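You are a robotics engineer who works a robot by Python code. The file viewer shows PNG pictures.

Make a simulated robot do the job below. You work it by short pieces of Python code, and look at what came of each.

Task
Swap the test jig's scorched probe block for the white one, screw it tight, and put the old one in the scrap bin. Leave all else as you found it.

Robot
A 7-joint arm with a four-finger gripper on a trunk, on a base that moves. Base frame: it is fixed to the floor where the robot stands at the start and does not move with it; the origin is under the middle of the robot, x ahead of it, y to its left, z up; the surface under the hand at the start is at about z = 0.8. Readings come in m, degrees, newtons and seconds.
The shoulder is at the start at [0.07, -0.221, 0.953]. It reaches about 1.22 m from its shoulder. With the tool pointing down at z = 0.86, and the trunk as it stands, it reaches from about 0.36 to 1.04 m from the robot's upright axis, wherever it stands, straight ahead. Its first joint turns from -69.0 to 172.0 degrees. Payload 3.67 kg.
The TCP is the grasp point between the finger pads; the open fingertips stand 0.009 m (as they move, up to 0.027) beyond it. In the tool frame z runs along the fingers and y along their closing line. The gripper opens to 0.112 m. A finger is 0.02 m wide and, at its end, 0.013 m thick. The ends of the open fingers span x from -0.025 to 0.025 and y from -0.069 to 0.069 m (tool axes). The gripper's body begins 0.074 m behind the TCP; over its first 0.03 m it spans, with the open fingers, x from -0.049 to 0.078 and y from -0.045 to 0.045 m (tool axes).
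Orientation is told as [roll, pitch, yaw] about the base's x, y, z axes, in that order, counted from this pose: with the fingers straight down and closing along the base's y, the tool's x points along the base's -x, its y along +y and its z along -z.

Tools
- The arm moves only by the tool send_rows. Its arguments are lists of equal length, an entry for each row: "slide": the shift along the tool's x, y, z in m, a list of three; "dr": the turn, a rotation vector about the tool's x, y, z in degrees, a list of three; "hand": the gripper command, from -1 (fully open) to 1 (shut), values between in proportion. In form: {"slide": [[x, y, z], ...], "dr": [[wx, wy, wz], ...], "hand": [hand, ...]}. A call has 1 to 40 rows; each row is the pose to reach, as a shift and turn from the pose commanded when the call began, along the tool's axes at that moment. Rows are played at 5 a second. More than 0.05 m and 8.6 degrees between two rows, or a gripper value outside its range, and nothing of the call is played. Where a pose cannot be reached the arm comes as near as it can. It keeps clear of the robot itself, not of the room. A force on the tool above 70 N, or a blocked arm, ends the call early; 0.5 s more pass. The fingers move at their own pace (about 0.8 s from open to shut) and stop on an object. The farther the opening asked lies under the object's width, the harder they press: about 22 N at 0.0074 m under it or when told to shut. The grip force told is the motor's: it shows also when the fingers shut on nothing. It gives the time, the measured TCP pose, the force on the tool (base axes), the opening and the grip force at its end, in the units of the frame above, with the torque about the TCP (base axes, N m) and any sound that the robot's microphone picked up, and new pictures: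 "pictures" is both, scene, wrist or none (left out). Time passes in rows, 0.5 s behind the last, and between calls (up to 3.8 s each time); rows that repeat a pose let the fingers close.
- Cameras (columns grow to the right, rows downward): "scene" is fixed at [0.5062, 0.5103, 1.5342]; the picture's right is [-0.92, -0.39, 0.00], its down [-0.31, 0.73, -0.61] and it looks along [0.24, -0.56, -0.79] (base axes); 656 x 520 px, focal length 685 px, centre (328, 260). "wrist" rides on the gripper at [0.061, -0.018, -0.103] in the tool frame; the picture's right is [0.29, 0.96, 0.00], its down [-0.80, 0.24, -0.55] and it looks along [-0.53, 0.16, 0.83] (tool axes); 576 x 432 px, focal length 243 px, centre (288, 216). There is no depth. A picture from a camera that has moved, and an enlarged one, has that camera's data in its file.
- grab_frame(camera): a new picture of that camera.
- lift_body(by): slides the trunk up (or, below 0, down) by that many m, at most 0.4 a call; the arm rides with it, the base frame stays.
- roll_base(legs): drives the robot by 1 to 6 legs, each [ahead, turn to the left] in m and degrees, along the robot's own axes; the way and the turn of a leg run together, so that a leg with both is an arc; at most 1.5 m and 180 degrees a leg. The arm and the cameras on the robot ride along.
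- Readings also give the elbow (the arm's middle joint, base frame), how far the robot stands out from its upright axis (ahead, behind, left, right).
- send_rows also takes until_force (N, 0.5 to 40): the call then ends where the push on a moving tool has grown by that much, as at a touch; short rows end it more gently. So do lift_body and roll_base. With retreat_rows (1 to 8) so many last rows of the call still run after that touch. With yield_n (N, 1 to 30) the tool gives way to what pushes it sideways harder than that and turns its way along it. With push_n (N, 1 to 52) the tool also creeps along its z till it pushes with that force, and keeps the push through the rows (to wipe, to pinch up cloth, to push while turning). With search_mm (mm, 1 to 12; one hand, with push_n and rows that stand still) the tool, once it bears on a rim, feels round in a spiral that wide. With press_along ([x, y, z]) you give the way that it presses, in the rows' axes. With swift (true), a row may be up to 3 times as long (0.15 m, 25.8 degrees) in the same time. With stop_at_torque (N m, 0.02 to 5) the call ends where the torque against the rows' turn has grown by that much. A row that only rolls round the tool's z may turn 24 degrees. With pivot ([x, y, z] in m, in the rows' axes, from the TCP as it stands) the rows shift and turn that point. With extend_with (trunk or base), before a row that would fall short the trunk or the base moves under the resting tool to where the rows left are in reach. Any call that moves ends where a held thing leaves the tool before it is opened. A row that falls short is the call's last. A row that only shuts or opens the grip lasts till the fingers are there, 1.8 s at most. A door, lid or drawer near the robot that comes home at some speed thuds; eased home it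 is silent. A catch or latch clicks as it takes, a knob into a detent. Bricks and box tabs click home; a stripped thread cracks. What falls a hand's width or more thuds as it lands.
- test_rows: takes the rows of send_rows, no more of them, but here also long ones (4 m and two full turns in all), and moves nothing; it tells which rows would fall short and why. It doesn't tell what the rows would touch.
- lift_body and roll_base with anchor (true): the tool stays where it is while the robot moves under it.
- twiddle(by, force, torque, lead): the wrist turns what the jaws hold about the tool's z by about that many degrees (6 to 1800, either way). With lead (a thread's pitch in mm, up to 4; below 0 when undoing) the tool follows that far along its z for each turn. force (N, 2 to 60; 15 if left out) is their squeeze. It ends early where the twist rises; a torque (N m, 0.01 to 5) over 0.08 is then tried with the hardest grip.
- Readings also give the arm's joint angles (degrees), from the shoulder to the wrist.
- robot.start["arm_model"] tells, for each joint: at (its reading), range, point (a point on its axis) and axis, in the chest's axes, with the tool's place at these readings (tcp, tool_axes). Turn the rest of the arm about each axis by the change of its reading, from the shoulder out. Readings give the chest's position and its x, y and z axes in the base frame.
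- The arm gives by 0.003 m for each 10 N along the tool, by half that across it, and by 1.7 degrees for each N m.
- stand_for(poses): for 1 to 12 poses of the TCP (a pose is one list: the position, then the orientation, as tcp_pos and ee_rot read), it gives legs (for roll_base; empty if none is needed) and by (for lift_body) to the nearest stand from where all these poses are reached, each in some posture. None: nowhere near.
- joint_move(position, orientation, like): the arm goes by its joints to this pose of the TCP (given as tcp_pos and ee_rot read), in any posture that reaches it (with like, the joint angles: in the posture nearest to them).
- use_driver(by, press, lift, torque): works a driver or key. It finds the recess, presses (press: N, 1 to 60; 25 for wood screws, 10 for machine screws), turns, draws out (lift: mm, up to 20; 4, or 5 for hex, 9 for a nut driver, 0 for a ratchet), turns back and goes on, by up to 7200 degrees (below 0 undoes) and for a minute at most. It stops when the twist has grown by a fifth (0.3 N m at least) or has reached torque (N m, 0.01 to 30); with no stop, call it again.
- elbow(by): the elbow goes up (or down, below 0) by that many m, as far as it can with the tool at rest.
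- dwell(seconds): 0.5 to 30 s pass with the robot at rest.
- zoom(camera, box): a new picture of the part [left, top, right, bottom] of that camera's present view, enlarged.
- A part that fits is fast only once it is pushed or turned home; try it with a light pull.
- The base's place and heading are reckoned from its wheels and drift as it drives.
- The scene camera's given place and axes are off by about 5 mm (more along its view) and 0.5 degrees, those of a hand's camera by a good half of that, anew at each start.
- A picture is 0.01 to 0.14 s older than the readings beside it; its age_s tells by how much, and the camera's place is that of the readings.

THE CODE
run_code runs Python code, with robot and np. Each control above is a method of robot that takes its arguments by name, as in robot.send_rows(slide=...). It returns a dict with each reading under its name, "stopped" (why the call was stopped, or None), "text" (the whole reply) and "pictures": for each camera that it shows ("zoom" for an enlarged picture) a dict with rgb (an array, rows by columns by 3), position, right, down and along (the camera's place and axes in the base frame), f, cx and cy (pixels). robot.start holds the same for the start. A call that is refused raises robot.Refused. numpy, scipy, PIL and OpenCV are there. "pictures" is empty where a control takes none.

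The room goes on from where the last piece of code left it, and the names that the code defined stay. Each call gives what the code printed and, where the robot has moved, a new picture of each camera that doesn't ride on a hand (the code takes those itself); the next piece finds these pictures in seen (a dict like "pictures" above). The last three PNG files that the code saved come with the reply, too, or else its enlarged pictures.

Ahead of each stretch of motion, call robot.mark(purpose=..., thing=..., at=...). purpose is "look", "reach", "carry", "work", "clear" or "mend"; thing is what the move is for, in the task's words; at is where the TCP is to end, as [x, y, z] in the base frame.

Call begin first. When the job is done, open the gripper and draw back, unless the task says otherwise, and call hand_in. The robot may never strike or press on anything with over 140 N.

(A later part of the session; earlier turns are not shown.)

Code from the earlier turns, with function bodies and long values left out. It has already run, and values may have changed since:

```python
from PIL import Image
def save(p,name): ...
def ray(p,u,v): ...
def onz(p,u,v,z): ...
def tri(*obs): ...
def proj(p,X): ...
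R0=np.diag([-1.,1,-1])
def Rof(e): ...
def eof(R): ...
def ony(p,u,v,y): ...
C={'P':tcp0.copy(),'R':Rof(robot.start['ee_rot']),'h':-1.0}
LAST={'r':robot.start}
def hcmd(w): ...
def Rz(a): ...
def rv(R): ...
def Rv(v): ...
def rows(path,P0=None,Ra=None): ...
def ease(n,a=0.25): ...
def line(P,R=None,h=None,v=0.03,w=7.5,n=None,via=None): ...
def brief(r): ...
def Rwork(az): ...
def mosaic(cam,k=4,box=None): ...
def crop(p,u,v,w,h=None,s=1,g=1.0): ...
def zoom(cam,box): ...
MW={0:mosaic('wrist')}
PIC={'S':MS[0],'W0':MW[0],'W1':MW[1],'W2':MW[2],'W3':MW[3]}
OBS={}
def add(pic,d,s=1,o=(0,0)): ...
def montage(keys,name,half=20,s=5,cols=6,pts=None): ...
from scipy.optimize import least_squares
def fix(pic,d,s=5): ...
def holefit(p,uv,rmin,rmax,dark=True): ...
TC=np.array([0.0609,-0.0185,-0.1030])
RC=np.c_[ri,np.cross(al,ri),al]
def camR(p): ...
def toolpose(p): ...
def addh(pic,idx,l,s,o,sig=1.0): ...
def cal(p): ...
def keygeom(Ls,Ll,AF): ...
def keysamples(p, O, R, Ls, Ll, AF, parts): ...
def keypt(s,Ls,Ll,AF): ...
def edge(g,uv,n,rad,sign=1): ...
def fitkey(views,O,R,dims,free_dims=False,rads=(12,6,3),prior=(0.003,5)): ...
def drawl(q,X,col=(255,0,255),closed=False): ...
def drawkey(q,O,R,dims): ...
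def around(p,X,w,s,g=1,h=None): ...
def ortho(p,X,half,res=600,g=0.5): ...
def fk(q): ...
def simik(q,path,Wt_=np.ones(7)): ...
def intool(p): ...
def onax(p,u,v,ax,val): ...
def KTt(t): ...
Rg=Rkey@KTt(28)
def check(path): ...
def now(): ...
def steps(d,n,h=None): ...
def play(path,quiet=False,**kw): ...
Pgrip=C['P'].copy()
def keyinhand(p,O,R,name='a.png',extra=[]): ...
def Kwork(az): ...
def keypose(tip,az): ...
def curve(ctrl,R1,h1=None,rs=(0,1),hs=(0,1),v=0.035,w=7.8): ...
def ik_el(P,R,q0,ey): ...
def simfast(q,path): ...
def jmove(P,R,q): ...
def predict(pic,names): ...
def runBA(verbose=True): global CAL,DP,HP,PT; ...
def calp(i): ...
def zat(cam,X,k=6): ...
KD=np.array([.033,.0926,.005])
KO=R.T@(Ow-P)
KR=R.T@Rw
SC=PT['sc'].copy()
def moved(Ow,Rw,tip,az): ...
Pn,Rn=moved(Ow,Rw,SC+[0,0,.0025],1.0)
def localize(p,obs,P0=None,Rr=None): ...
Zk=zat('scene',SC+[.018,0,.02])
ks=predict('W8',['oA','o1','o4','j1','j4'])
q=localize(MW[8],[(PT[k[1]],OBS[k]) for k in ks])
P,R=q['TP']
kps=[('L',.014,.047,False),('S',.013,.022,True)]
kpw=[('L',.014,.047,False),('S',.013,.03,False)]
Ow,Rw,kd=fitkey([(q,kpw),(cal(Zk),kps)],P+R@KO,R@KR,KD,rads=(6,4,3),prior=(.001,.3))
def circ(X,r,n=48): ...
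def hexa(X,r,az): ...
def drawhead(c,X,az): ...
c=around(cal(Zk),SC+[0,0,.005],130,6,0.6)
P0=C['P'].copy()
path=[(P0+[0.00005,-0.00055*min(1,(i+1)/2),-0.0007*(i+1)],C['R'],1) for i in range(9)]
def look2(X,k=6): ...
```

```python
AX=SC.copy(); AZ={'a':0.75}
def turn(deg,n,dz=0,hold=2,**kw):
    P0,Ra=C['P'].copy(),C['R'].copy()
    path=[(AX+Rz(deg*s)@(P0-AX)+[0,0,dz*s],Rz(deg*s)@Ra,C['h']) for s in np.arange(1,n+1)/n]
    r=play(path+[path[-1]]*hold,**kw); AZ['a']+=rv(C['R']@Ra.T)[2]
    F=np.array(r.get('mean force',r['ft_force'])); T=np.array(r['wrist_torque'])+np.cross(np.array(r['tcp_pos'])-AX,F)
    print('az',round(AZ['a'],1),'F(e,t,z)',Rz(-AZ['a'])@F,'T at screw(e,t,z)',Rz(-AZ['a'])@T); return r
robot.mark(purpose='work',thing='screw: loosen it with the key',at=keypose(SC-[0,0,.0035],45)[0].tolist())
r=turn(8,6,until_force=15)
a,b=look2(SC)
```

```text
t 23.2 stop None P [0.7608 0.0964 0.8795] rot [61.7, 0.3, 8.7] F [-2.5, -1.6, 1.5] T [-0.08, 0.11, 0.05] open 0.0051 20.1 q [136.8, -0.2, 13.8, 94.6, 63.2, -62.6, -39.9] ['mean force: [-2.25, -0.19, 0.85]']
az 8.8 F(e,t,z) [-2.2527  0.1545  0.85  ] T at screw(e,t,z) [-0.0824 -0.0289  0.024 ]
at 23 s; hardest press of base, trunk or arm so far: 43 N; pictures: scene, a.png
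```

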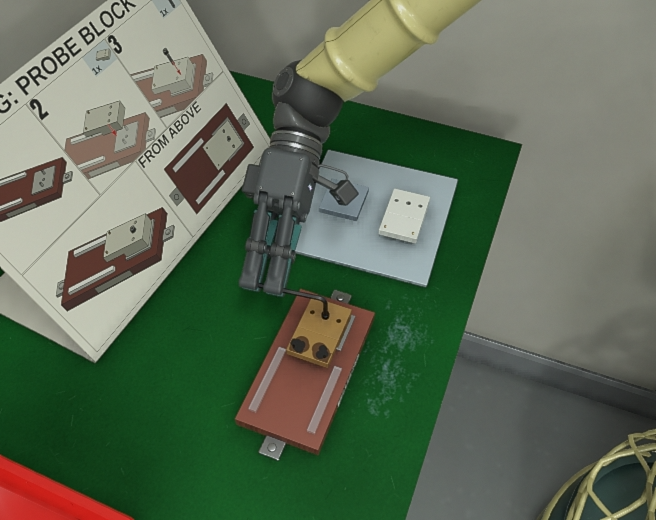

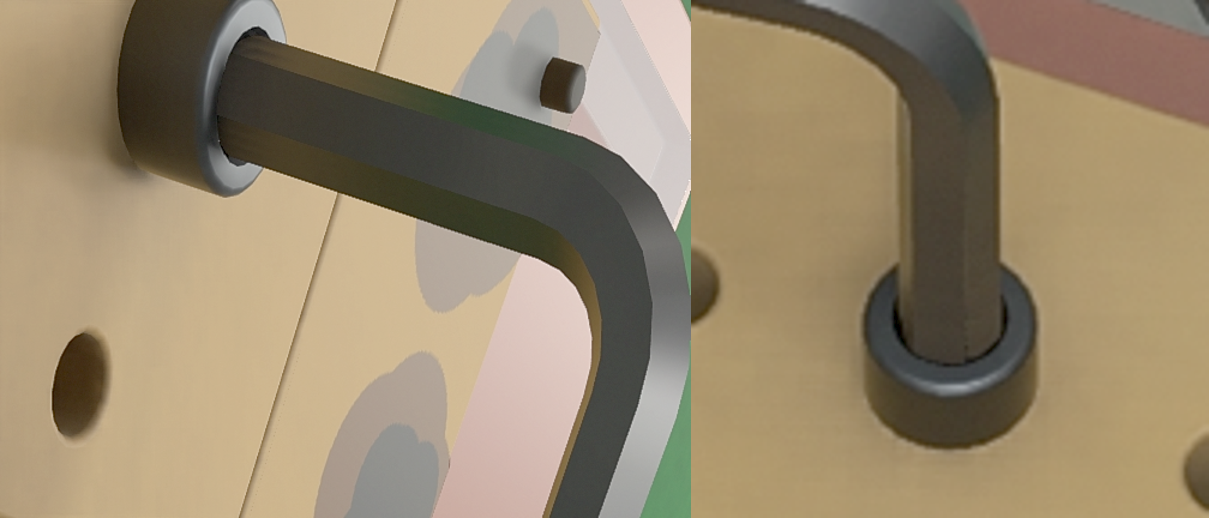

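```python
r=turn(8,6,until_force=15)
a,b=look2(SC)
```

```text
t 25.0 stop None P [0.7606 0.1064 0.8798] rot [61.9, 0.1, 16.8] F [1.0, 1.1, 1.6] T [-0.02, 0.08, -0.06] open 0.0051 20.5 q [134.4, -1.4, 14.4, 89.6, 57.9, -68.8, -39.2] ['mean force: [1.79, 0.89, 1.28]']
az 16.8 F(e,t,z) [1.9705 0.3364 1.28  ] T at screw(e,t,z) [-0.0315  0.0595  0.0005]
at 25 s; hardest press of base, trunk or arm so far: 43 N; pictures: scene, a.png
```

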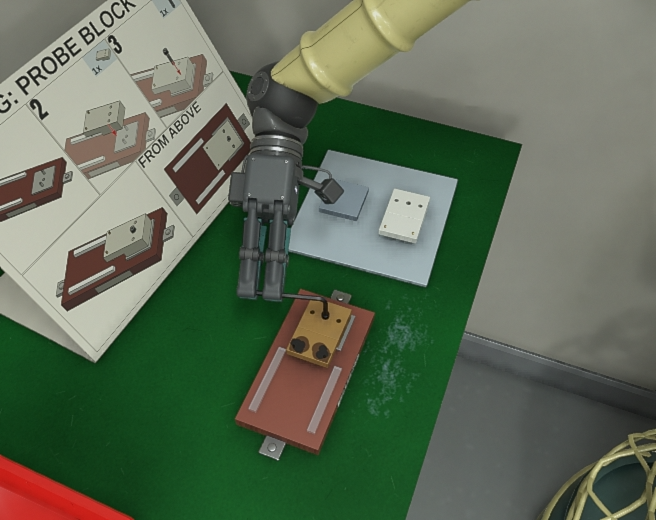

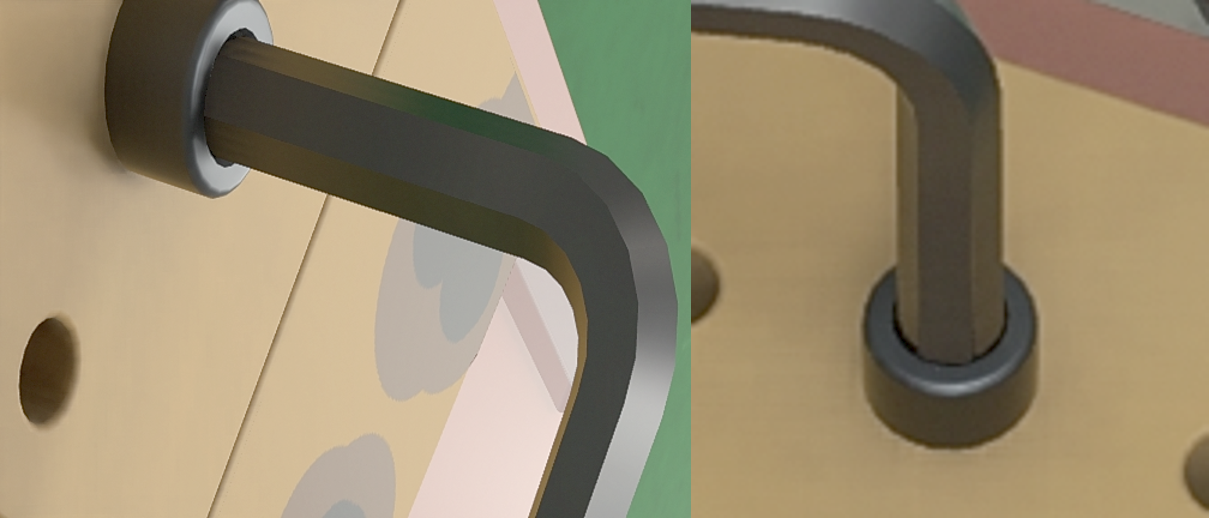

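```python
r=turn(14,8,until_force=10)
a,b=look2(SC)
```

```text
t 27.2 stop None P [0.7575 0.1264 0.8795] rot [61.7, 0.0, 31.0] F [0.6, 0.5, 1.6] T [-0.06, 0.13, 0.05] open 0.0051 20.7 q [130.6, -4.3, 15.3, 81.0, 50.2, -79.7, -39.5] ['mean force: [0.19, -0.87, 1.64]']
az 30.8 F(e,t,z) [-0.2815 -0.8448  1.64  ] T at screw(e,t,z) [ 0.0191  0.0051 -0.02  ]
at 27 s; hardest press of base, trunk or arm so far: 43 N; pictures: scene, a.png
```

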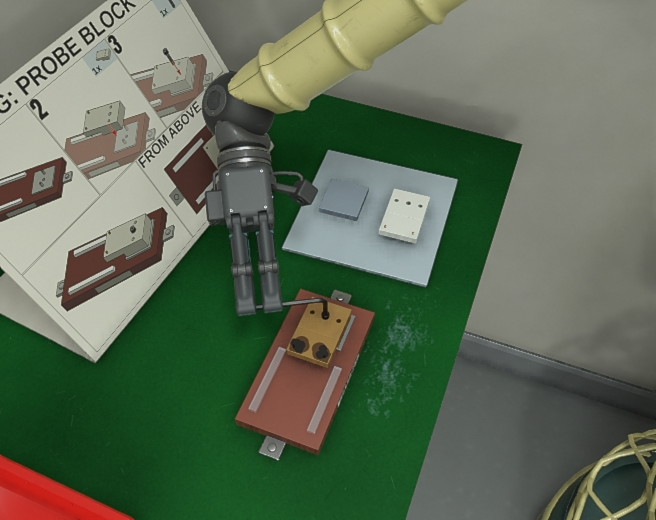

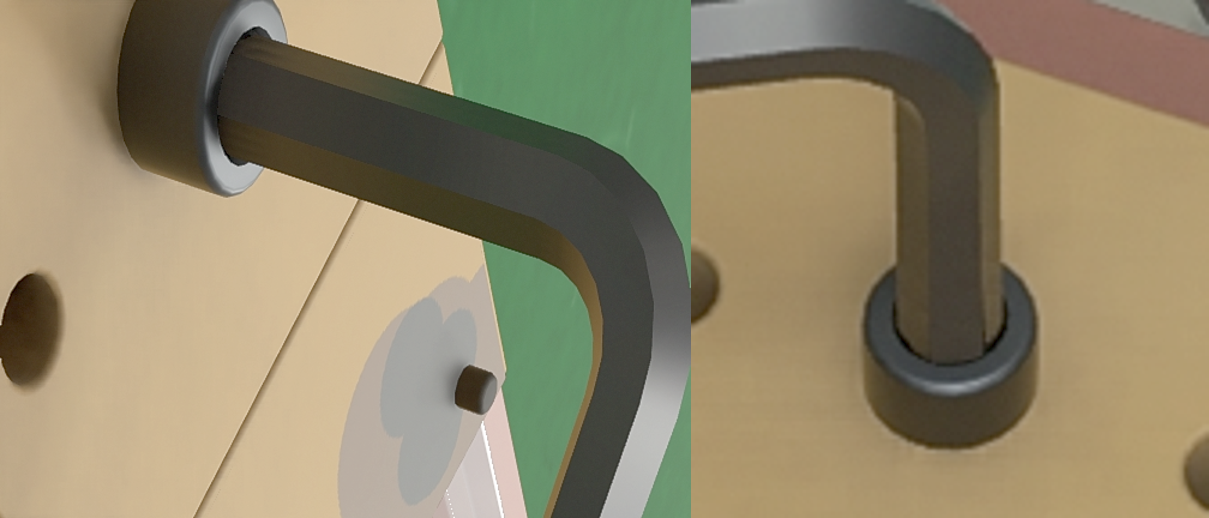

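```python
def keyframe_cam(p):
    q=intool(p); O,Rk,_=fitkey([(q,[('L',.014,.047,False),('S',.013,.024,False)])],KO,KR,KD,rads=(8,4),prior=(.0003,.5))
    print('key in hand change',O-KO,rv(KR.T@Rk))
    M=Kwork(0)@Rk.T; tip=O+Rk[:,0]*KD[0]; q=dict(q); q.update(position=M@(q['position']-tip),right=M@q['right'],down=M@q['down'],along=M@q['along']); return q
m=mosaic('wrist',k=6,box=[240,0,432,144]); q=keyframe_cam(m)
c=around(q,np.array([0,0,.004]),330,2.7,0.45,260); save(c,'b.png'); drawkey(c,np.array([0,0,KD[0]]),Kwork(0),KD); drawhead(c,np.array([0,0,.0033]),0); save(c,'a.png')
save(around(cal(b),SC,70,12,0.45),'c.png')
```

```text
n 44 med 0.16267563498276805 sd [0.     0.     0.0002 0.224  0.2309 0.0697 0.     0.     0.    ]
key in hand change [ 0.      0.0001 -0.0001] [0.2089 0.0003 0.1008]
at 27 s; hardest press of base, trunk or arm so far: 43 N; pictures: b.png, a.png, c.png
```

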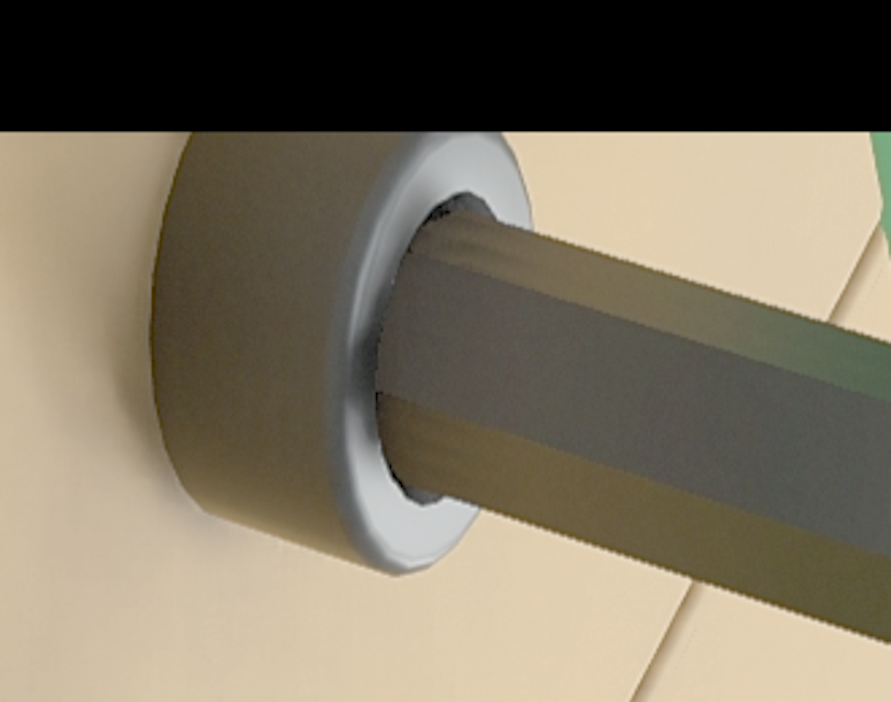

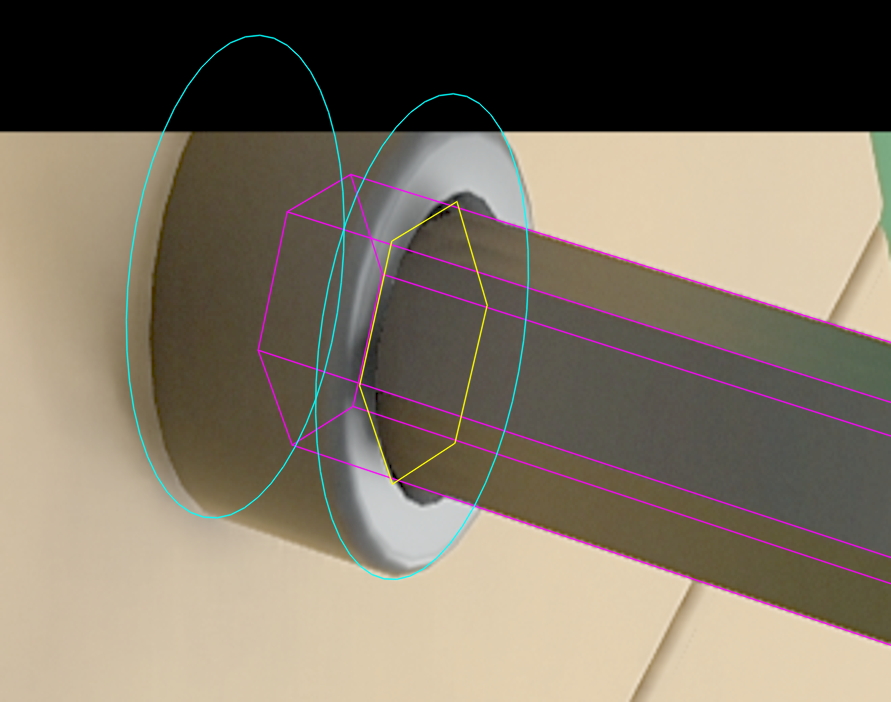

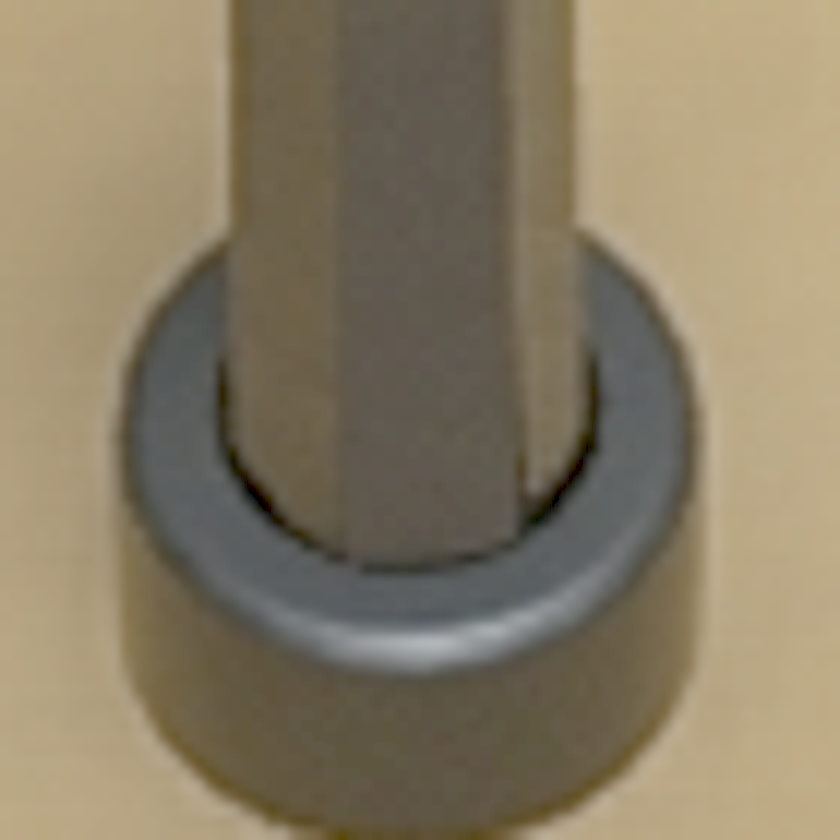

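```python
r=turn(19,8,hold=0,stop_at_torque=0.12); print(r['text'])
if not r['stopped']:
    robot.mark(purpose='clear',thing='hex key out of the screw',at=(C['P']+[0,0,.03]).tolist())
    P0=C['P'].copy(); r=play([(P0+[0,0,z],C['R'],1) for z in(.001,.003,.006,.012,.02,.027,.03)])
    Zs=zat('scene',SC); Image.fromarray(ortho(cal(Zs),SC,.006,600)).save('b.png')
a,b=look2(SC)
```

```text
t 29.1 stop None P [0.7445 0.15   0.8802] rot [61.7, -0.1, 49.9] F [1.9, 0.1, 0.8] T [-0.05, -0.01, 0.07] open 0.0051 20.5 q [125.8, -8.3, 17.4, 70.3, 40.8, -93.6, -42.0] []
az 49.8 F(e,t,z) [ 1.304  -1.3855  0.8   ] T at screw(e,t,z) [ 0.0004  0.0199 -0.0162]
time_s: 29.1
tcp_pos: [0.7445, 0.15, 0.8802]
ee_rot: [61.7, -0.1, 49.9]
ft_force: [1.9, 0.1, 0.8]
wrist_torque: [-0.05, -0.01, 0.07]
opening: 0.0051
grip_force: 20.5
joint angles: [125.8, -8.3, 17.4, 70.3, 40.8, -93.6, -42.0]
elbow: [0.5035, -0.1329, 1.2218]
joints allow a turn about the tool's z of: [80.0, -190.0]
trunk travel left (down, up): [-0.4, 0.44]
robot x, y, heading: [-0.0032, 0.0021, -0.1]
stands out: [0.955, 0.28, 0.3, 0.3]
chest position: [0.0009, 0.0004, 0.9513]
chest axes: [[1.0, -0.0001, -0.0002], [0.0001, 1.0, -0.0001], [0.0002, 0.0001, 1.0]]
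hardest press of base, trunk or arm so far: 43 N
t 30.8 stop None P [0.7442 0.1501 0.9101] rot [61.8, -0.1, 49.7] F [0.2, -0.2, -0.2] T [0.01, -0.04, -0.02] open 0.0051 20.3 q [127.6, -7.8, 18.2, 70.3, 40.9, -94.6, -40.3] []
at 31 s; hardest press of base, trunk or arm so far: 43 N; pictures: scene, b.png, a.png
```

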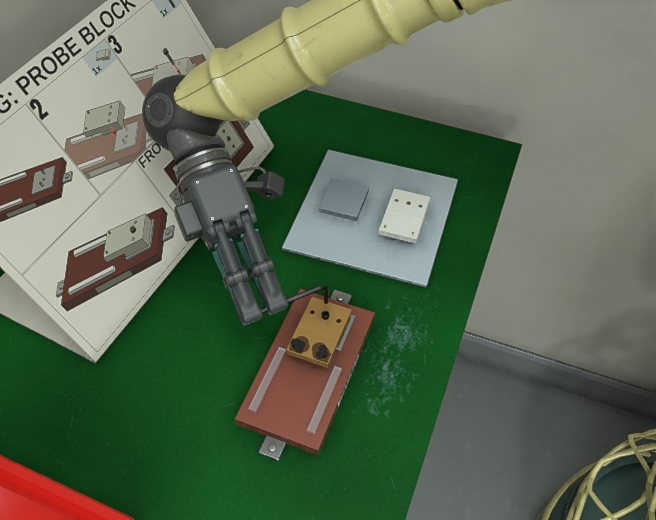

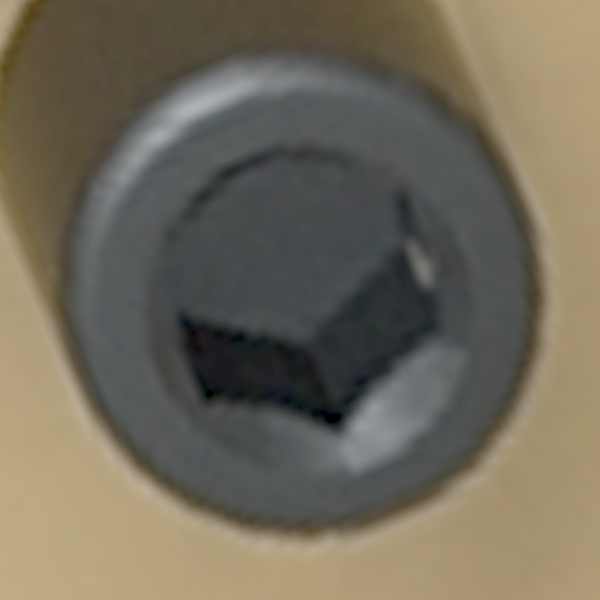

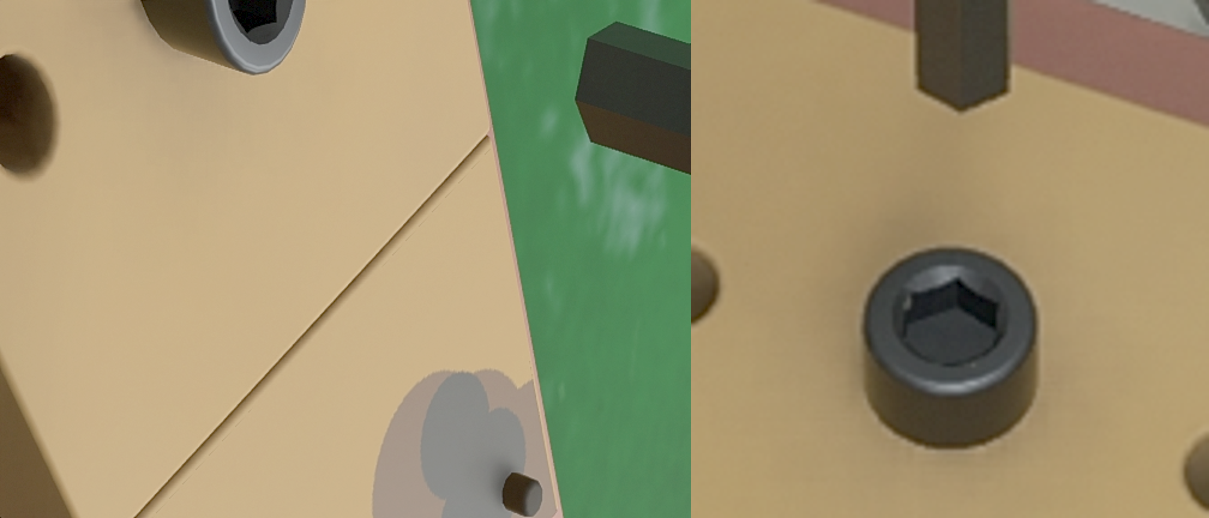

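```python
Rback=Rg.copy(); Pback=Pgrip.copy()
path=curve([C['P']+[0,-.02,.05],Pback+[0,0,.12],Pback+[0,0,.012]],Rback,rs=(0,0.85))
s=simik(LAST['r']['joint angles'],path); print(s[::2].round(2),s[-1].round(2))
print(np.array([np.r_[p+R@(KO+KR[:,0]*KD[0]),p-.2215*R[:,2]] for p,R,h in path])[::2])
print(robot.test_rows(**rows(path))['text'])
```

```text
[[127.58  -7.91  18.16  69.85  40.55 -94.8  -40.53   0.5   -0.14   1.24]
 [131.19  -9.34  17.04  70.99  36.14 -91.94 -45.23   0.48  -0.13   1.26]
 [137.48 -10.81  15.34  75.19  29.71 -85.56 -53.13   0.44  -0.11   1.3 ]
 [144.13 -11.74  13.86  81.85  24.03 -76.22 -61.35   0.4   -0.11   1.34]
 [150.54 -12.34  12.74  90.21  19.33 -63.87 -69.21   0.35  -0.1    1.38]
 [156.04 -12.72  12.08  99.53  15.54 -48.63 -76.33   0.31  -0.1    1.4 ]
 [159.83 -13.06  11.87 109.1   12.35 -30.62 -82.36   0.28  -0.1    1.41]
 [160.3  -13.22  11.6  116.19  10.08 -15.11 -86.05   0.27  -0.1    1.42]
 [157.92 -12.97  11.22 117.95   9.72 -10.34 -86.73   0.29  -0.1    1.41]
 [157.18 -13.04  11.19 118.17   9.74  -9.38 -86.75   0.3   -0.1    1.4 ]] [157.18 -13.04  11.19 118.17   9.74  -9.38 -86.75   0.3   -0.1    1.4 ]
[[ 0.683   0.1011  0.8685  0.8932  0.0241  1.0172]
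 [ 0.6928  0.0886  0.872   0.8815  0.0322  1.0548]
 [ 0.7081  0.0584  0.8794  0.8522  0.0333  1.1049]
 [ 0.7233  0.0202  0.8854  0.8116  0.0243  1.1392]
 [ 0.7378 -0.0207  0.889   0.7627  0.0084  1.155 ]
 [ 0.7509 -0.0595  0.8892  0.7096 -0.0112  1.1503]
 [ 0.762  -0.0914  0.8848  0.6561 -0.0311  1.1243]
 [ 0.7677 -0.1128  0.8691  0.6196 -0.0489  1.0841]
 [ 0.7671 -0.1215  0.8397  0.6157 -0.0575  1.0523]
 [ 0.767  -0.1219  0.8313  0.6156 -0.0579  1.0439]]
every row is in reach
at 31 s; hardest press of base, trunk or arm so far: 43 N; pictures: scene
```

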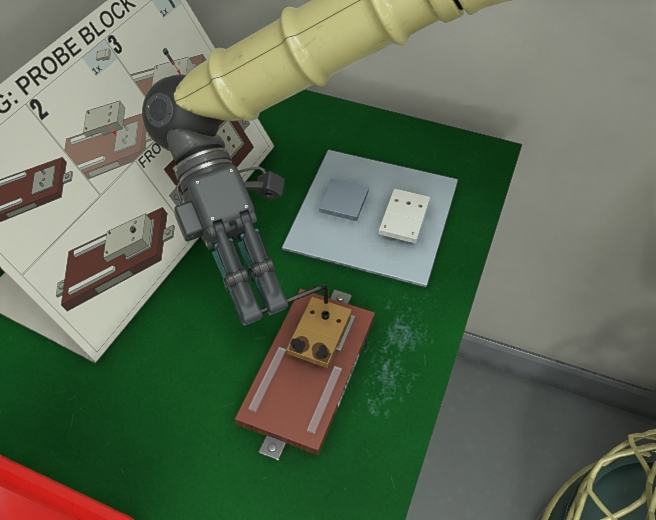

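```python
robot.mark(purpose='carry',thing='hex key back to its rest',at=Pback.tolist())
path=curve([C['P']+[0,-.02,.05],Pback+[0,0,.12],Pback+[0,0,.008]],Rback,rs=(0,0.85)); check(path)
r=play(path); print(r['elbow'])
r=play(steps([0,0,-0.008],6)+steps([0,0,-0.008],1),until_force=2); print(C['P']-Pback)
save(zoom('scene',[300,175,400,255]),'b.png'); save(zoom('wrist',[190,0,430,180]),'a.png')
```

```text
pred q [157. -13.  11. 118.  10.  -9. -87.] qmin [128. -13.  11.  70.  10. -95. -87.] qmax [160.  -8.  18. 118.  41.  -9. -41.] elbow y min -0.139 rows 19
t 35.1 stop None P [ 0.7189 -0.0509  0.8436] rot [-27.8, -0.2, 94.7] F [-0.2, 1.0, -0.6] T [0.01, -0.02, 0.03] open 0.0051 19.9 q [156.7, -12.1, 11.8, 118.3, 3.4, -8.9, -80.7] []
[0.3068, -0.108, 1.403]
t 37.1 stop stopped in row 7: the force on the tool changed by as much as was asked; the commanded pose now lies on the row's line, as far along as the tool got P [ 0.7193 -0.0501  0.8366] rot [-27.9, -0.1, 94.7] F [-0.1, 0.1, 0.7] T [0.0, -0.01, -0.01] open 0.0051 20.2 q [156.0, -12.3, 11.6, 118.4, 3.2, -8.1, -80.6] []
[0.     0.     0.0003]
at 37 s; hardest press of base, trunk or arm so far: 43 N; pictures: scene, b.png, a.png
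```

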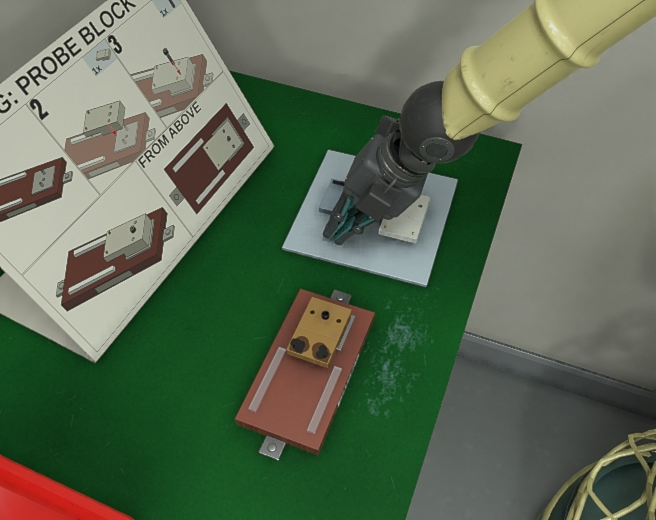

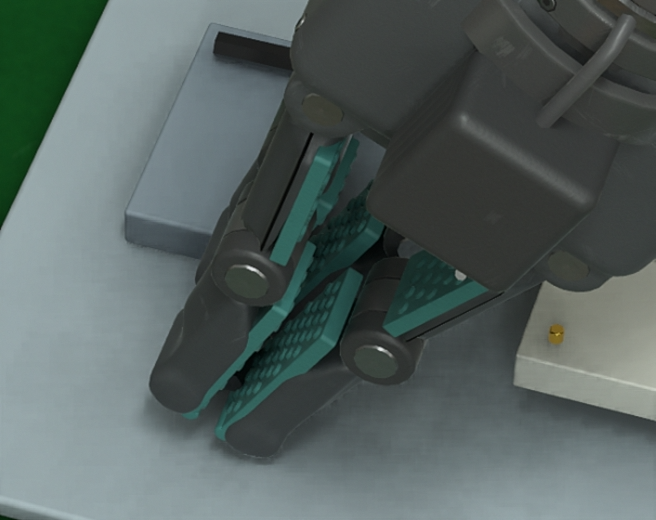

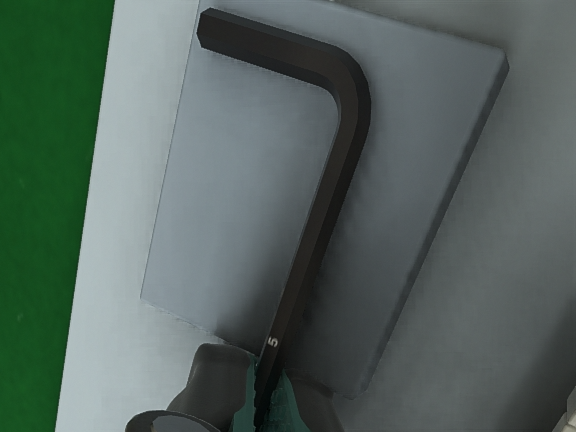

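```python
def rows(path,P0=None,Ra=None):
    P0=C['P'] if P0 is None else P0; Ra=C['R'] if Ra is None else Ra; dr=[]; prev=np.zeros(3)
    for p,R,h in path:
        v=rv(Ra.T@R); n=np.linalg.norm(v)
        if n>1e-6: v=min((v,v-360*v/n,v+360*v/n),key=lambda x:np.linalg.norm(x-prev))
        dr.append(v.tolist()); prev=v
    return dict(slide=[(Ra.T@(p-P0)).tolist() for p,R,h in path],dr=dr,hand=[float(h) for p,R,h in path])
def chain(*fs):
    sv=dict(C); out=[]
    try:
        for f in fs:
            p=f(); out+=p; C.update(P=p[-1][0],R=p[-1][1],h=p[-1][2])
    finally: C.update(sv)
    return out
PX=0.012; TIPZ=0.0258; ZB=0.8361
def headpose(yaw,ztip,xy=None):
    R=Rz(yaw)@R0; xy=SC[:2] if xy is None else xy; return np.r_[xy,ztip]-R@[PX,0,TIPZ],R
def yawcurve(ctrl,yaw1,h1,n,yaw0=None,hs=(0,1),rs=(0,1)):
    e=eof(C['R']); y0=e[2] if yaw0 is None else yaw0; ctrl=[C['P']]+[np.array(c,float) for c in ctrl]; out=[]
    E=np.r_[0,ease(400,0.25)]; T=np.linspace(0,1,401); f=lambda t,ab:np.interp((t-ab[0])/(ab[1]-ab[0]),T,E)
    for t in np.arange(1,n+1)/n:
        c=list(ctrl); s=f(t,(0,1)); a=f(t,rs)
        while len(c)>1: c=[p*(1-s)+q*s for p,q in zip(c,c[1:])]
        out.append((c[0],Rof([e[0]*(1-a),e[1]*(1-a),y0+(yaw1-y0)*a]),C['h']+(h1-C['h'])*f(t,hs)))
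    return out
robot.mark(purpose='clear',thing='hex key',at=(C['P']-0.03*Rg[:,2]).tolist())
P0=C['P'].copy(); h=hcmd(0.0095)
r=play([(P0-d*Rg[:,2],Rg,h) for d in(0.0003,0.0006,0.0012,0.004,0.011,0.021,0.03)])
Pn,Rn=headpose(-130,ZB+0.022)
path=yawcurve([C['P']+[-.02,0,.06],Pn+[0,-.02,.06],Pn],-130,hcmd(0.018),18,rs=(0.08,1)); s=check(path)
robot.mark(purpose='reach',thing='screw',at=headpose(-130,ZB+0.001)[0].tolist())
r=play(path+[path[-1]],swift=True); print(r['text']); print(C['P'])
MW[9]=mosaic('wrist',box=[144,0,432,324]); PIC['W9']=MW[9]
q=cal(MW[9]); c=crop(q,576,648,1152,1296,0.8); drawhead(c,SC,47); save(c,'a.png')
save(zoom('scene',[270,160,434,290]),'b.png')
```

```text
t 39.0 stop None P [ 0.7041 -0.0523  0.863 ] rot [-27.9, -0.1, 94.7] F [-0.2, -0.6, 0.0] T [-0.03, -0.01, -0.01] open 0.0102 0.0 q [159.6, -11.5, 12.3, 119.8, 2.9, -10.3, -80.3] []
pred q [153. -61. -23. 100.  65. -80. 110.] qmin [153. -61. -23.  96.   3. -81. -80.] qmax [165. -12.  12. 120.  65. -10. 110.] elbow y min -0.108 rows 18
t 45.6 stop None P [0.6748 0.0913 0.8831] rot [-0.3, 0.0, -130.0] F [0.8, -0.3, 0.0] T [0.0, 0.0, 0.02] open 0.0168 0.1 q [153.3, -13.9, 23.4, 100.0, 1.8, -50.3, 155.9] []
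time_s: 45.6
tcp_pos: [0.6748, 0.0913, 0.8831]
ee_rot: [-0.3, 0.0, -130.0]
ft_force: [0.8, -0.3, 0.0]
wrist_torque: [0.0, 0.0, 0.02]
opening: 0.0168
grip_force: 0.1
joint angles: [153.3, -13.9, 23.4, 100.0, 1.8, -50.3, 155.9]
elbow: [0.3246, -0.0803, 1.3876]
joints allow a turn about the tool's z of: [0.0, -360.0]
trunk travel left (down, up): [-0.4, 0.44]
robot x, y, heading: [-0.0032, 0.0021, -0.1]
stands out: [0.744, 0.28, 0.3, 0.303]
chest position: [0.0008, 0.0004, 0.9516]
chest axes: [[1.0, 0.0, -0.0001], [0.0, 1.0, -0.0001], [0.0001, 0.0001, 1.0]]
hardest press of base, trunk or arm so far: 43 N
[0.6748 0.0922 0.8839]
at 46 s; hardest press of base, trunk or arm so far: 43 N; pictures: scene, a.png, b.png
```

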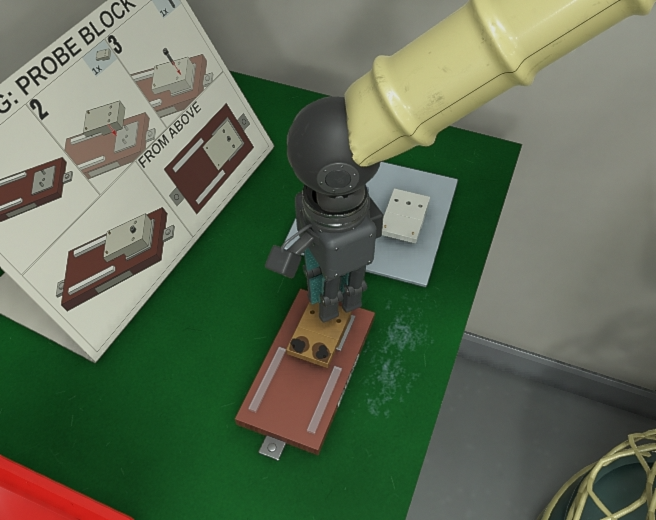

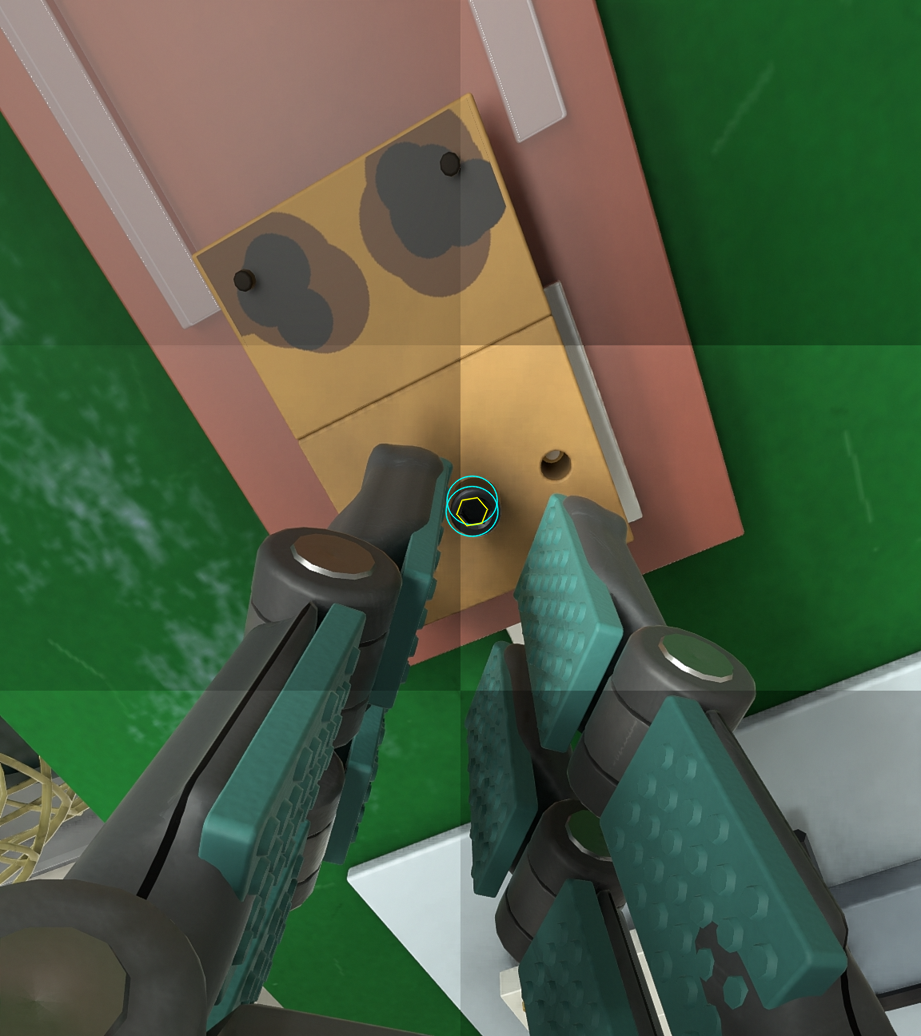

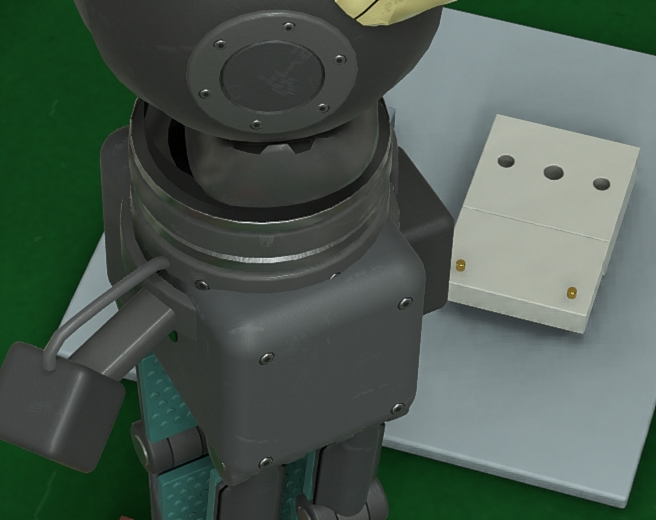

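```python
path=[(*headpose(y,ZB+.001),0) for y in range(-130,190,8)]
s=simik(LAST['r']['joint angles'],path); print(np.c_[range(-130,190,8),s][::3].round(2))
print(robot.test_rows(**rows(path)))
ks=predict('W9',['oA','sc','o3','o4','j1','t3']); montage(ks,'a.png',half=40,s=2.5)
```

```text
[[-130.    152.14  -14.66   23.15  100.75    1.68  -48.09  156.01    0.33   -0.08    1.38]
 [-106.    149.64   -9.99   26.96  100.31   -7.36  -48.54  138.99    0.35   -0.12    1.38]
 [ -82.    146.82   -5.64   31.02   99.65  -16.07  -49.93  121.71    0.38   -0.15    1.37]
 [ -58.    143.73   -1.68   35.36   98.88  -24.19  -52.08  103.94    0.4    -0.19    1.35]
 [ -34.    140.47    1.8    39.94   98.13  -31.54  -54.77   85.51    0.42   -0.21    1.34]
 [ -10.    137.15    4.78   44.63   97.53  -38.04  -57.77   66.4     0.44   -0.24    1.32]
 [  14.    133.88    7.29   49.26   97.19  -43.7   -60.86   46.63    0.46   -0.26    1.29]
 [  38.    130.75    9.41   53.72   97.16  -48.61  -63.89   26.3     0.48   -0.28    1.27]
 [  62.    127.8    11.25   57.92   97.46  -52.88  -66.79    5.48    0.49   -0.29    1.25]
 [  86.    125.03   12.91   61.83   98.02  -56.59  -69.55  -15.78    0.5    -0.31    1.23]
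 [ 110.    122.42   14.46   65.41   98.76  -59.83  -72.17  -37.48    0.51   -0.32    1.21]
 [ 134.    119.96   15.92   68.7    99.54  -62.67  -74.68  -59.62    0.52   -0.33    1.19]
 [ 158.    117.6    17.28   71.71  100.23  -65.15  -77.07  -82.21    0.52   -0.34    1.18]
 [ 182.    115.35   18.48   74.47  100.71  -67.34  -79.36 -105.24    0.53   -0.35    1.16]]
{'stopped': None, 'text': 'every row is in reach', 'every row is in reach': '', 'pictures': {}}
at 46 s; hardest press of base, trunk or arm so far: 43 N; pictures: scene, a.png
```

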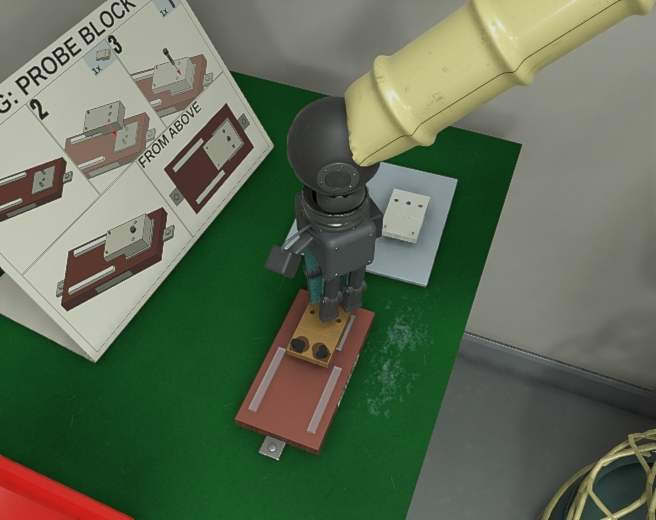

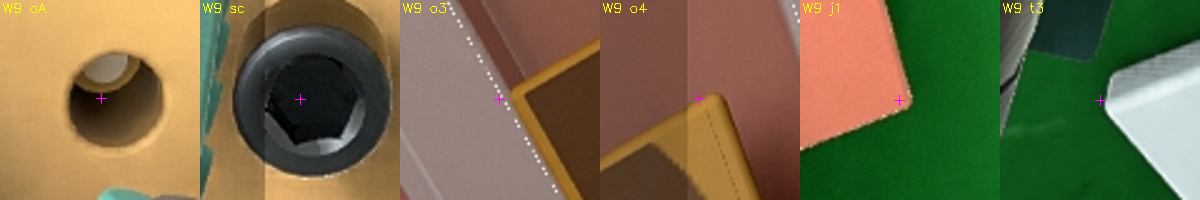

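```python
fix('W9',dict(oA=(15,1),sc=(13,3),o3=(9,-8),o4=(22,-10),j1=(14,8),t3=(4,6)),2.5)
runBA(False); print(CAL,DP[9],PT['sc'],HP['po15']); SC=PT['sc'].copy(); ZB=PT['oA'][2]
P,R=calp(9)['TP']; print('actual-cmd at pivot',P+R@[PX,0,TIPZ]-C['P']-C['R']@[PX,0,TIPZ])
Pn,Rn=headpose(-130,ZB+0.0018)
r=play(line(Pn,Rn,v=0.008),until_force=4)
assert not r['stopped']
HG=hcmd(0.0045); HO=hcmd(0.017)
robot.mark(purpose='work',thing='screw: turn it out by its head',at=headpose(180,ZB+0.003)[0].tolist())
YAW={'y':-130,'z':ZB+0.0018}
def arc(y0,y1,z0,z1,h,w=22):
    n=2
    while np.diff(np.r_[0,ease(n,0.18)]).max()*abs(y1-y0)>w: n+=1
    return [(*headpose(y0+(y1-y0)*s,z0+(z1-z0)*s),h) for s in ease(n,0.18)]
path=[(Pn,Rn,HG)]*2+arc(-130,30,YAW['z'],YAW['z']+.00045,HG)
r=play(path,swift=True); print(r['elbow'],r['stands out'],len(path))
save(zat('wrist',SC,3),'a.png')
```

```text
[ 0.0026  0.0006  0.0022 -0.1496 -0.3289 -0.5162 -0.0022  0.     -0.0042 -0.1166 -0.1371 -0.1807] [-0.0007  0.     -0.0007  0.0165  0.0041  0.0973] [0.6826 0.1012 0.8421] [0.0251 0.0079 0.0255]
actual-cmd at pivot [ 0.0004 -0.0005 -0.    ]
t 46.9 stop None P [0.6746 0.0909 0.8647] rot [-0.3, 0.0, -129.9] F [-0.4, 0.6, 0.3] T [0.01, -0.03, 0.0] open 0.0168 0.0 q [151.8, -13.4, 24.0, 100.7, -0.1, -48.4, 157.2] []
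t 49.9 stop None P [0.6943 0.1075 0.8644] rot [0.3, -0.1, 30.0] F [-0.2, 7.0, 1.5] T [0.1, 0.04, -0.04] open 0.0088 16.4 q [131.1, 9.6, 53.5, 97.2, -48.2, -63.6, 33.8] []
[0.4757, -0.2792, 1.2743] [0.755, 0.28, 0.3, 0.362] 11
at 50 s; hardest press of base, trunk or arm so far: 43 N; pictures: scene, a.png
```

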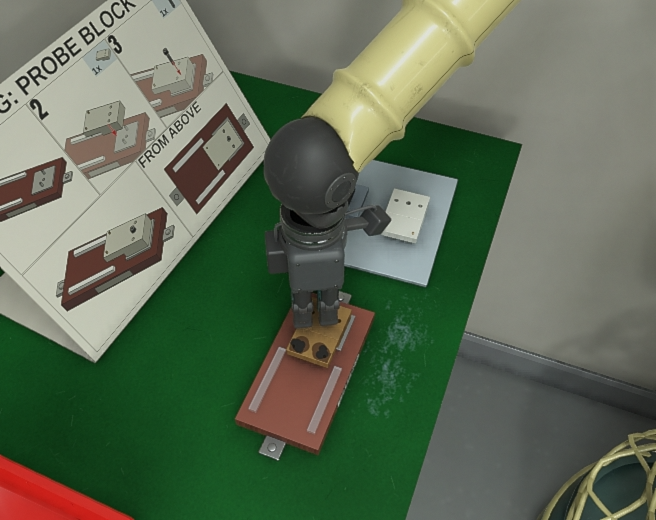

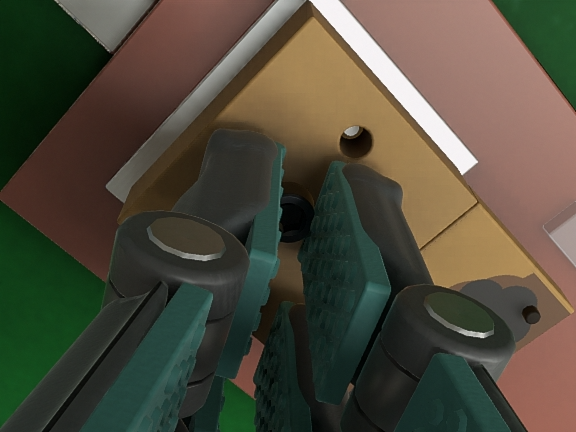

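```python
def playroll(path,quiet=False,**kw):
    pv=np.array([PX,0,TIPZ]); rw=rows(path); X0=C['P']+C['R']@pv
    rw['slide']=[np.round(C['R'].T@(p+R@pv-X0),7).tolist() for p,R,h in path]; rw['dr']=np.round(rw['dr'],5).tolist()
    r=robot.send_rows(**rw,pivot=pv.tolist(),**kw); LAST['r']=r
    if r['stopped']: C.update(P=np.array(r['tcp_pos']),R=Rof([0,0,r['ee_rot'][2]]),h=path[-1][2])
    else: C.update(P=path[-1][0].copy(),R=path[-1][1].copy(),h=path[-1][2])
    if not quiet: brief(r)
    if 'leant' in r['text'] or r['stands out'][3]>0.41: print('!!!',r['text'])
    return r
path=arc(30,90,YAW['z']+.00045,YAW['z']+.0006,HG,w=20)
try:
    r=playroll(path); print(r['elbow'],r['stands out'],len(path))
except robot.Refused as e: print('refused',e)
```

```text
refused row 1 steps farther than a row can; nothing moved
at 50 s; hardest press of base, trunk or arm so far: 43 N; pictures: scene
```

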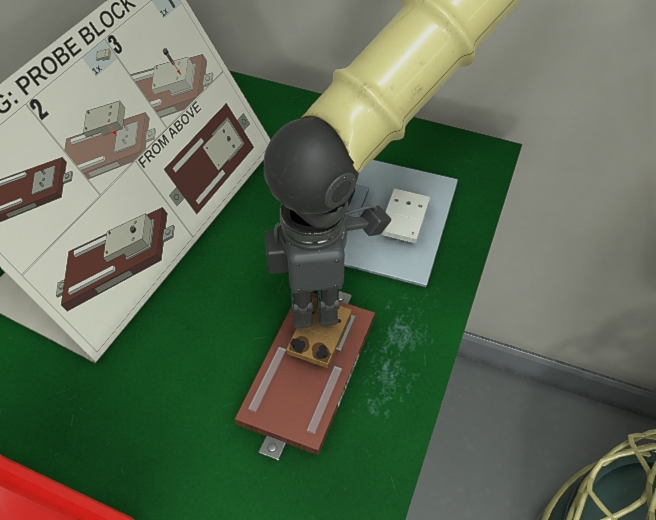

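```python
OFF=np.array([0.0,0.0006])
def headpose(yaw,ztip,xy=None):
    R=Rz(yaw)@R0; xy=SC[:2]+OFF if xy is None else xy; return np.r_[xy,ztip]-R@[PX,0,TIPZ],R
def guard(path,lim=-0.328):
    s=simfast(LAST['r']['joint angles'],path+[path[-1]]); assert s[:,8].min()>lim,s[:,8].min()
path=arc(30,100,YAW['z']+.00045,YAW['z']+.00065,HG); guard(path)
r=play(path,swift=True); print(r['elbow'],r['stands out']); YAW.update(y=100,z=YAW['z']+.00065)
SH=[]
def snap():
    a=zat('wrist',SC+[0,0,YAW['z']-ZB-.002],5); b=zat('scene',SC,6); SH.append((a,b))
def sheet(l,name='a.png'):
    t=[np.vstack([crop(a,288,216,300,300,1,0.6)['rgb'],around(cal(b),SC+[0,0,.002],100,3,0.6)['rgb']]) for a,b in l]; Image.fromarray(np.hstack(t)).save(name)
snap()
def undo(pull=0.0):
    z=YAW['z']; z1=z+0.00065
    path=[(C['P'],C['R'],HO)]*2+arc(100,-135,z,z,HO,25)+[(*headpose(-135,z),HG)]*2+arc(-135,100,z,z1+pull,HG,24); guard(path)
    r=play(path,swift=True); print(r['elbow'],r['stands out'],len(path)); YAW['z']=z1; snap(); return r
r=undo(); sheet(SH)
```

```text
t 51.2 stop None P [0.68   0.1142 0.8653] rot [-0.1, -0.5, 100.1] F [-5.7, 7.9, 2.9] T [0.17, 0.1, -0.06] open 0.0088 16.3 q [122.6, 14.5, 65.3, 98.5, -59.4, -71.8, -27.9] []
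!!! time_s: 51.2
tcp_pos: [0.68, 0.1142, 0.8653]
ee_rot: [-0.1, -0.5, 100.1]
ft_force: [-5.7, 7.9, 2.9]
wrist_torque: [0.17, 0.1, -0.06]
opening: 0.0088
grip_force: 16.3
joint angles: [122.6, 14.5, 65.3, 98.5, -59.4, -71.8, -27.9]
elbow: [0.5062, -0.3193, 1.2178]
joints allow a turn about the tool's z of: [220.0, -150.0]
trunk travel left (down, up): [-0.4, 0.44]
robot x, y, heading: [-0.0032, 0.0021, -0.1]
stands out: [0.736, 0.28, 0.3, 0.401]
chest position: [0.0006, 0.001, 0.9529]
chest axes: [[1.0, 0.0, 0.0002], [0.0, 1.0, -0.0003], [-0.0002, 0.0003, 1.0]]
hardest press of base, trunk or arm so far: 43 N
[0.5062, -0.3193, 1.2178] [0.736, 0.28, 0.3, 0.401]
t 58.4 stop None P [0.6804 0.1126 0.8658] rot [0.1, -0.3, 100.1] F [-4.1, 5.2, -1.5] T [0.08, 0.13, -0.04] open 0.0088 16.1 q [122.6, 14.4, 65.4, 98.4, -59.3, -72.3, -28.0] []
!!! time_s: 58.4
tcp_pos: [0.6804, 0.1126, 0.8658]
ee_rot: [0.1, -0.3, 100.1]
ft_force: [-4.1, 5.2, -1.5]
wrist_torque: [0.08, 0.13, -0.04]
opening: 0.0088
grip_force: 16.1
joint angles: [122.6, 14.4, 65.4, 98.4, -59.3, -72.3, -28.0]
elbow: [0.5096, -0.3199, 1.2124]
joints allow a turn about the tool's z of: [230.0, -150.0]
trunk travel left (down, up): [-0.4, 0.44]
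robot x, y, heading: [-0.0032, 0.0021, -0.1]
stands out: [0.737, 0.28, 0.3, 0.401]
chest position: [0.0007, 0.0007, 0.9522]
chest axes: [[1.0, -0.0002, 0.0001], [0.0002, 1.0, 0.0], [-0.0001, 0.0, 1.0]]
hardest press of base, trunk or arm so far: 43 N
[0.5096, -0.3199, 1.2124] [0.737, 0.28, 0.3, 0.401] 28
at 58 s; hardest press of base, trunk or arm so far: 43 N; pictures: scene, a.png
```

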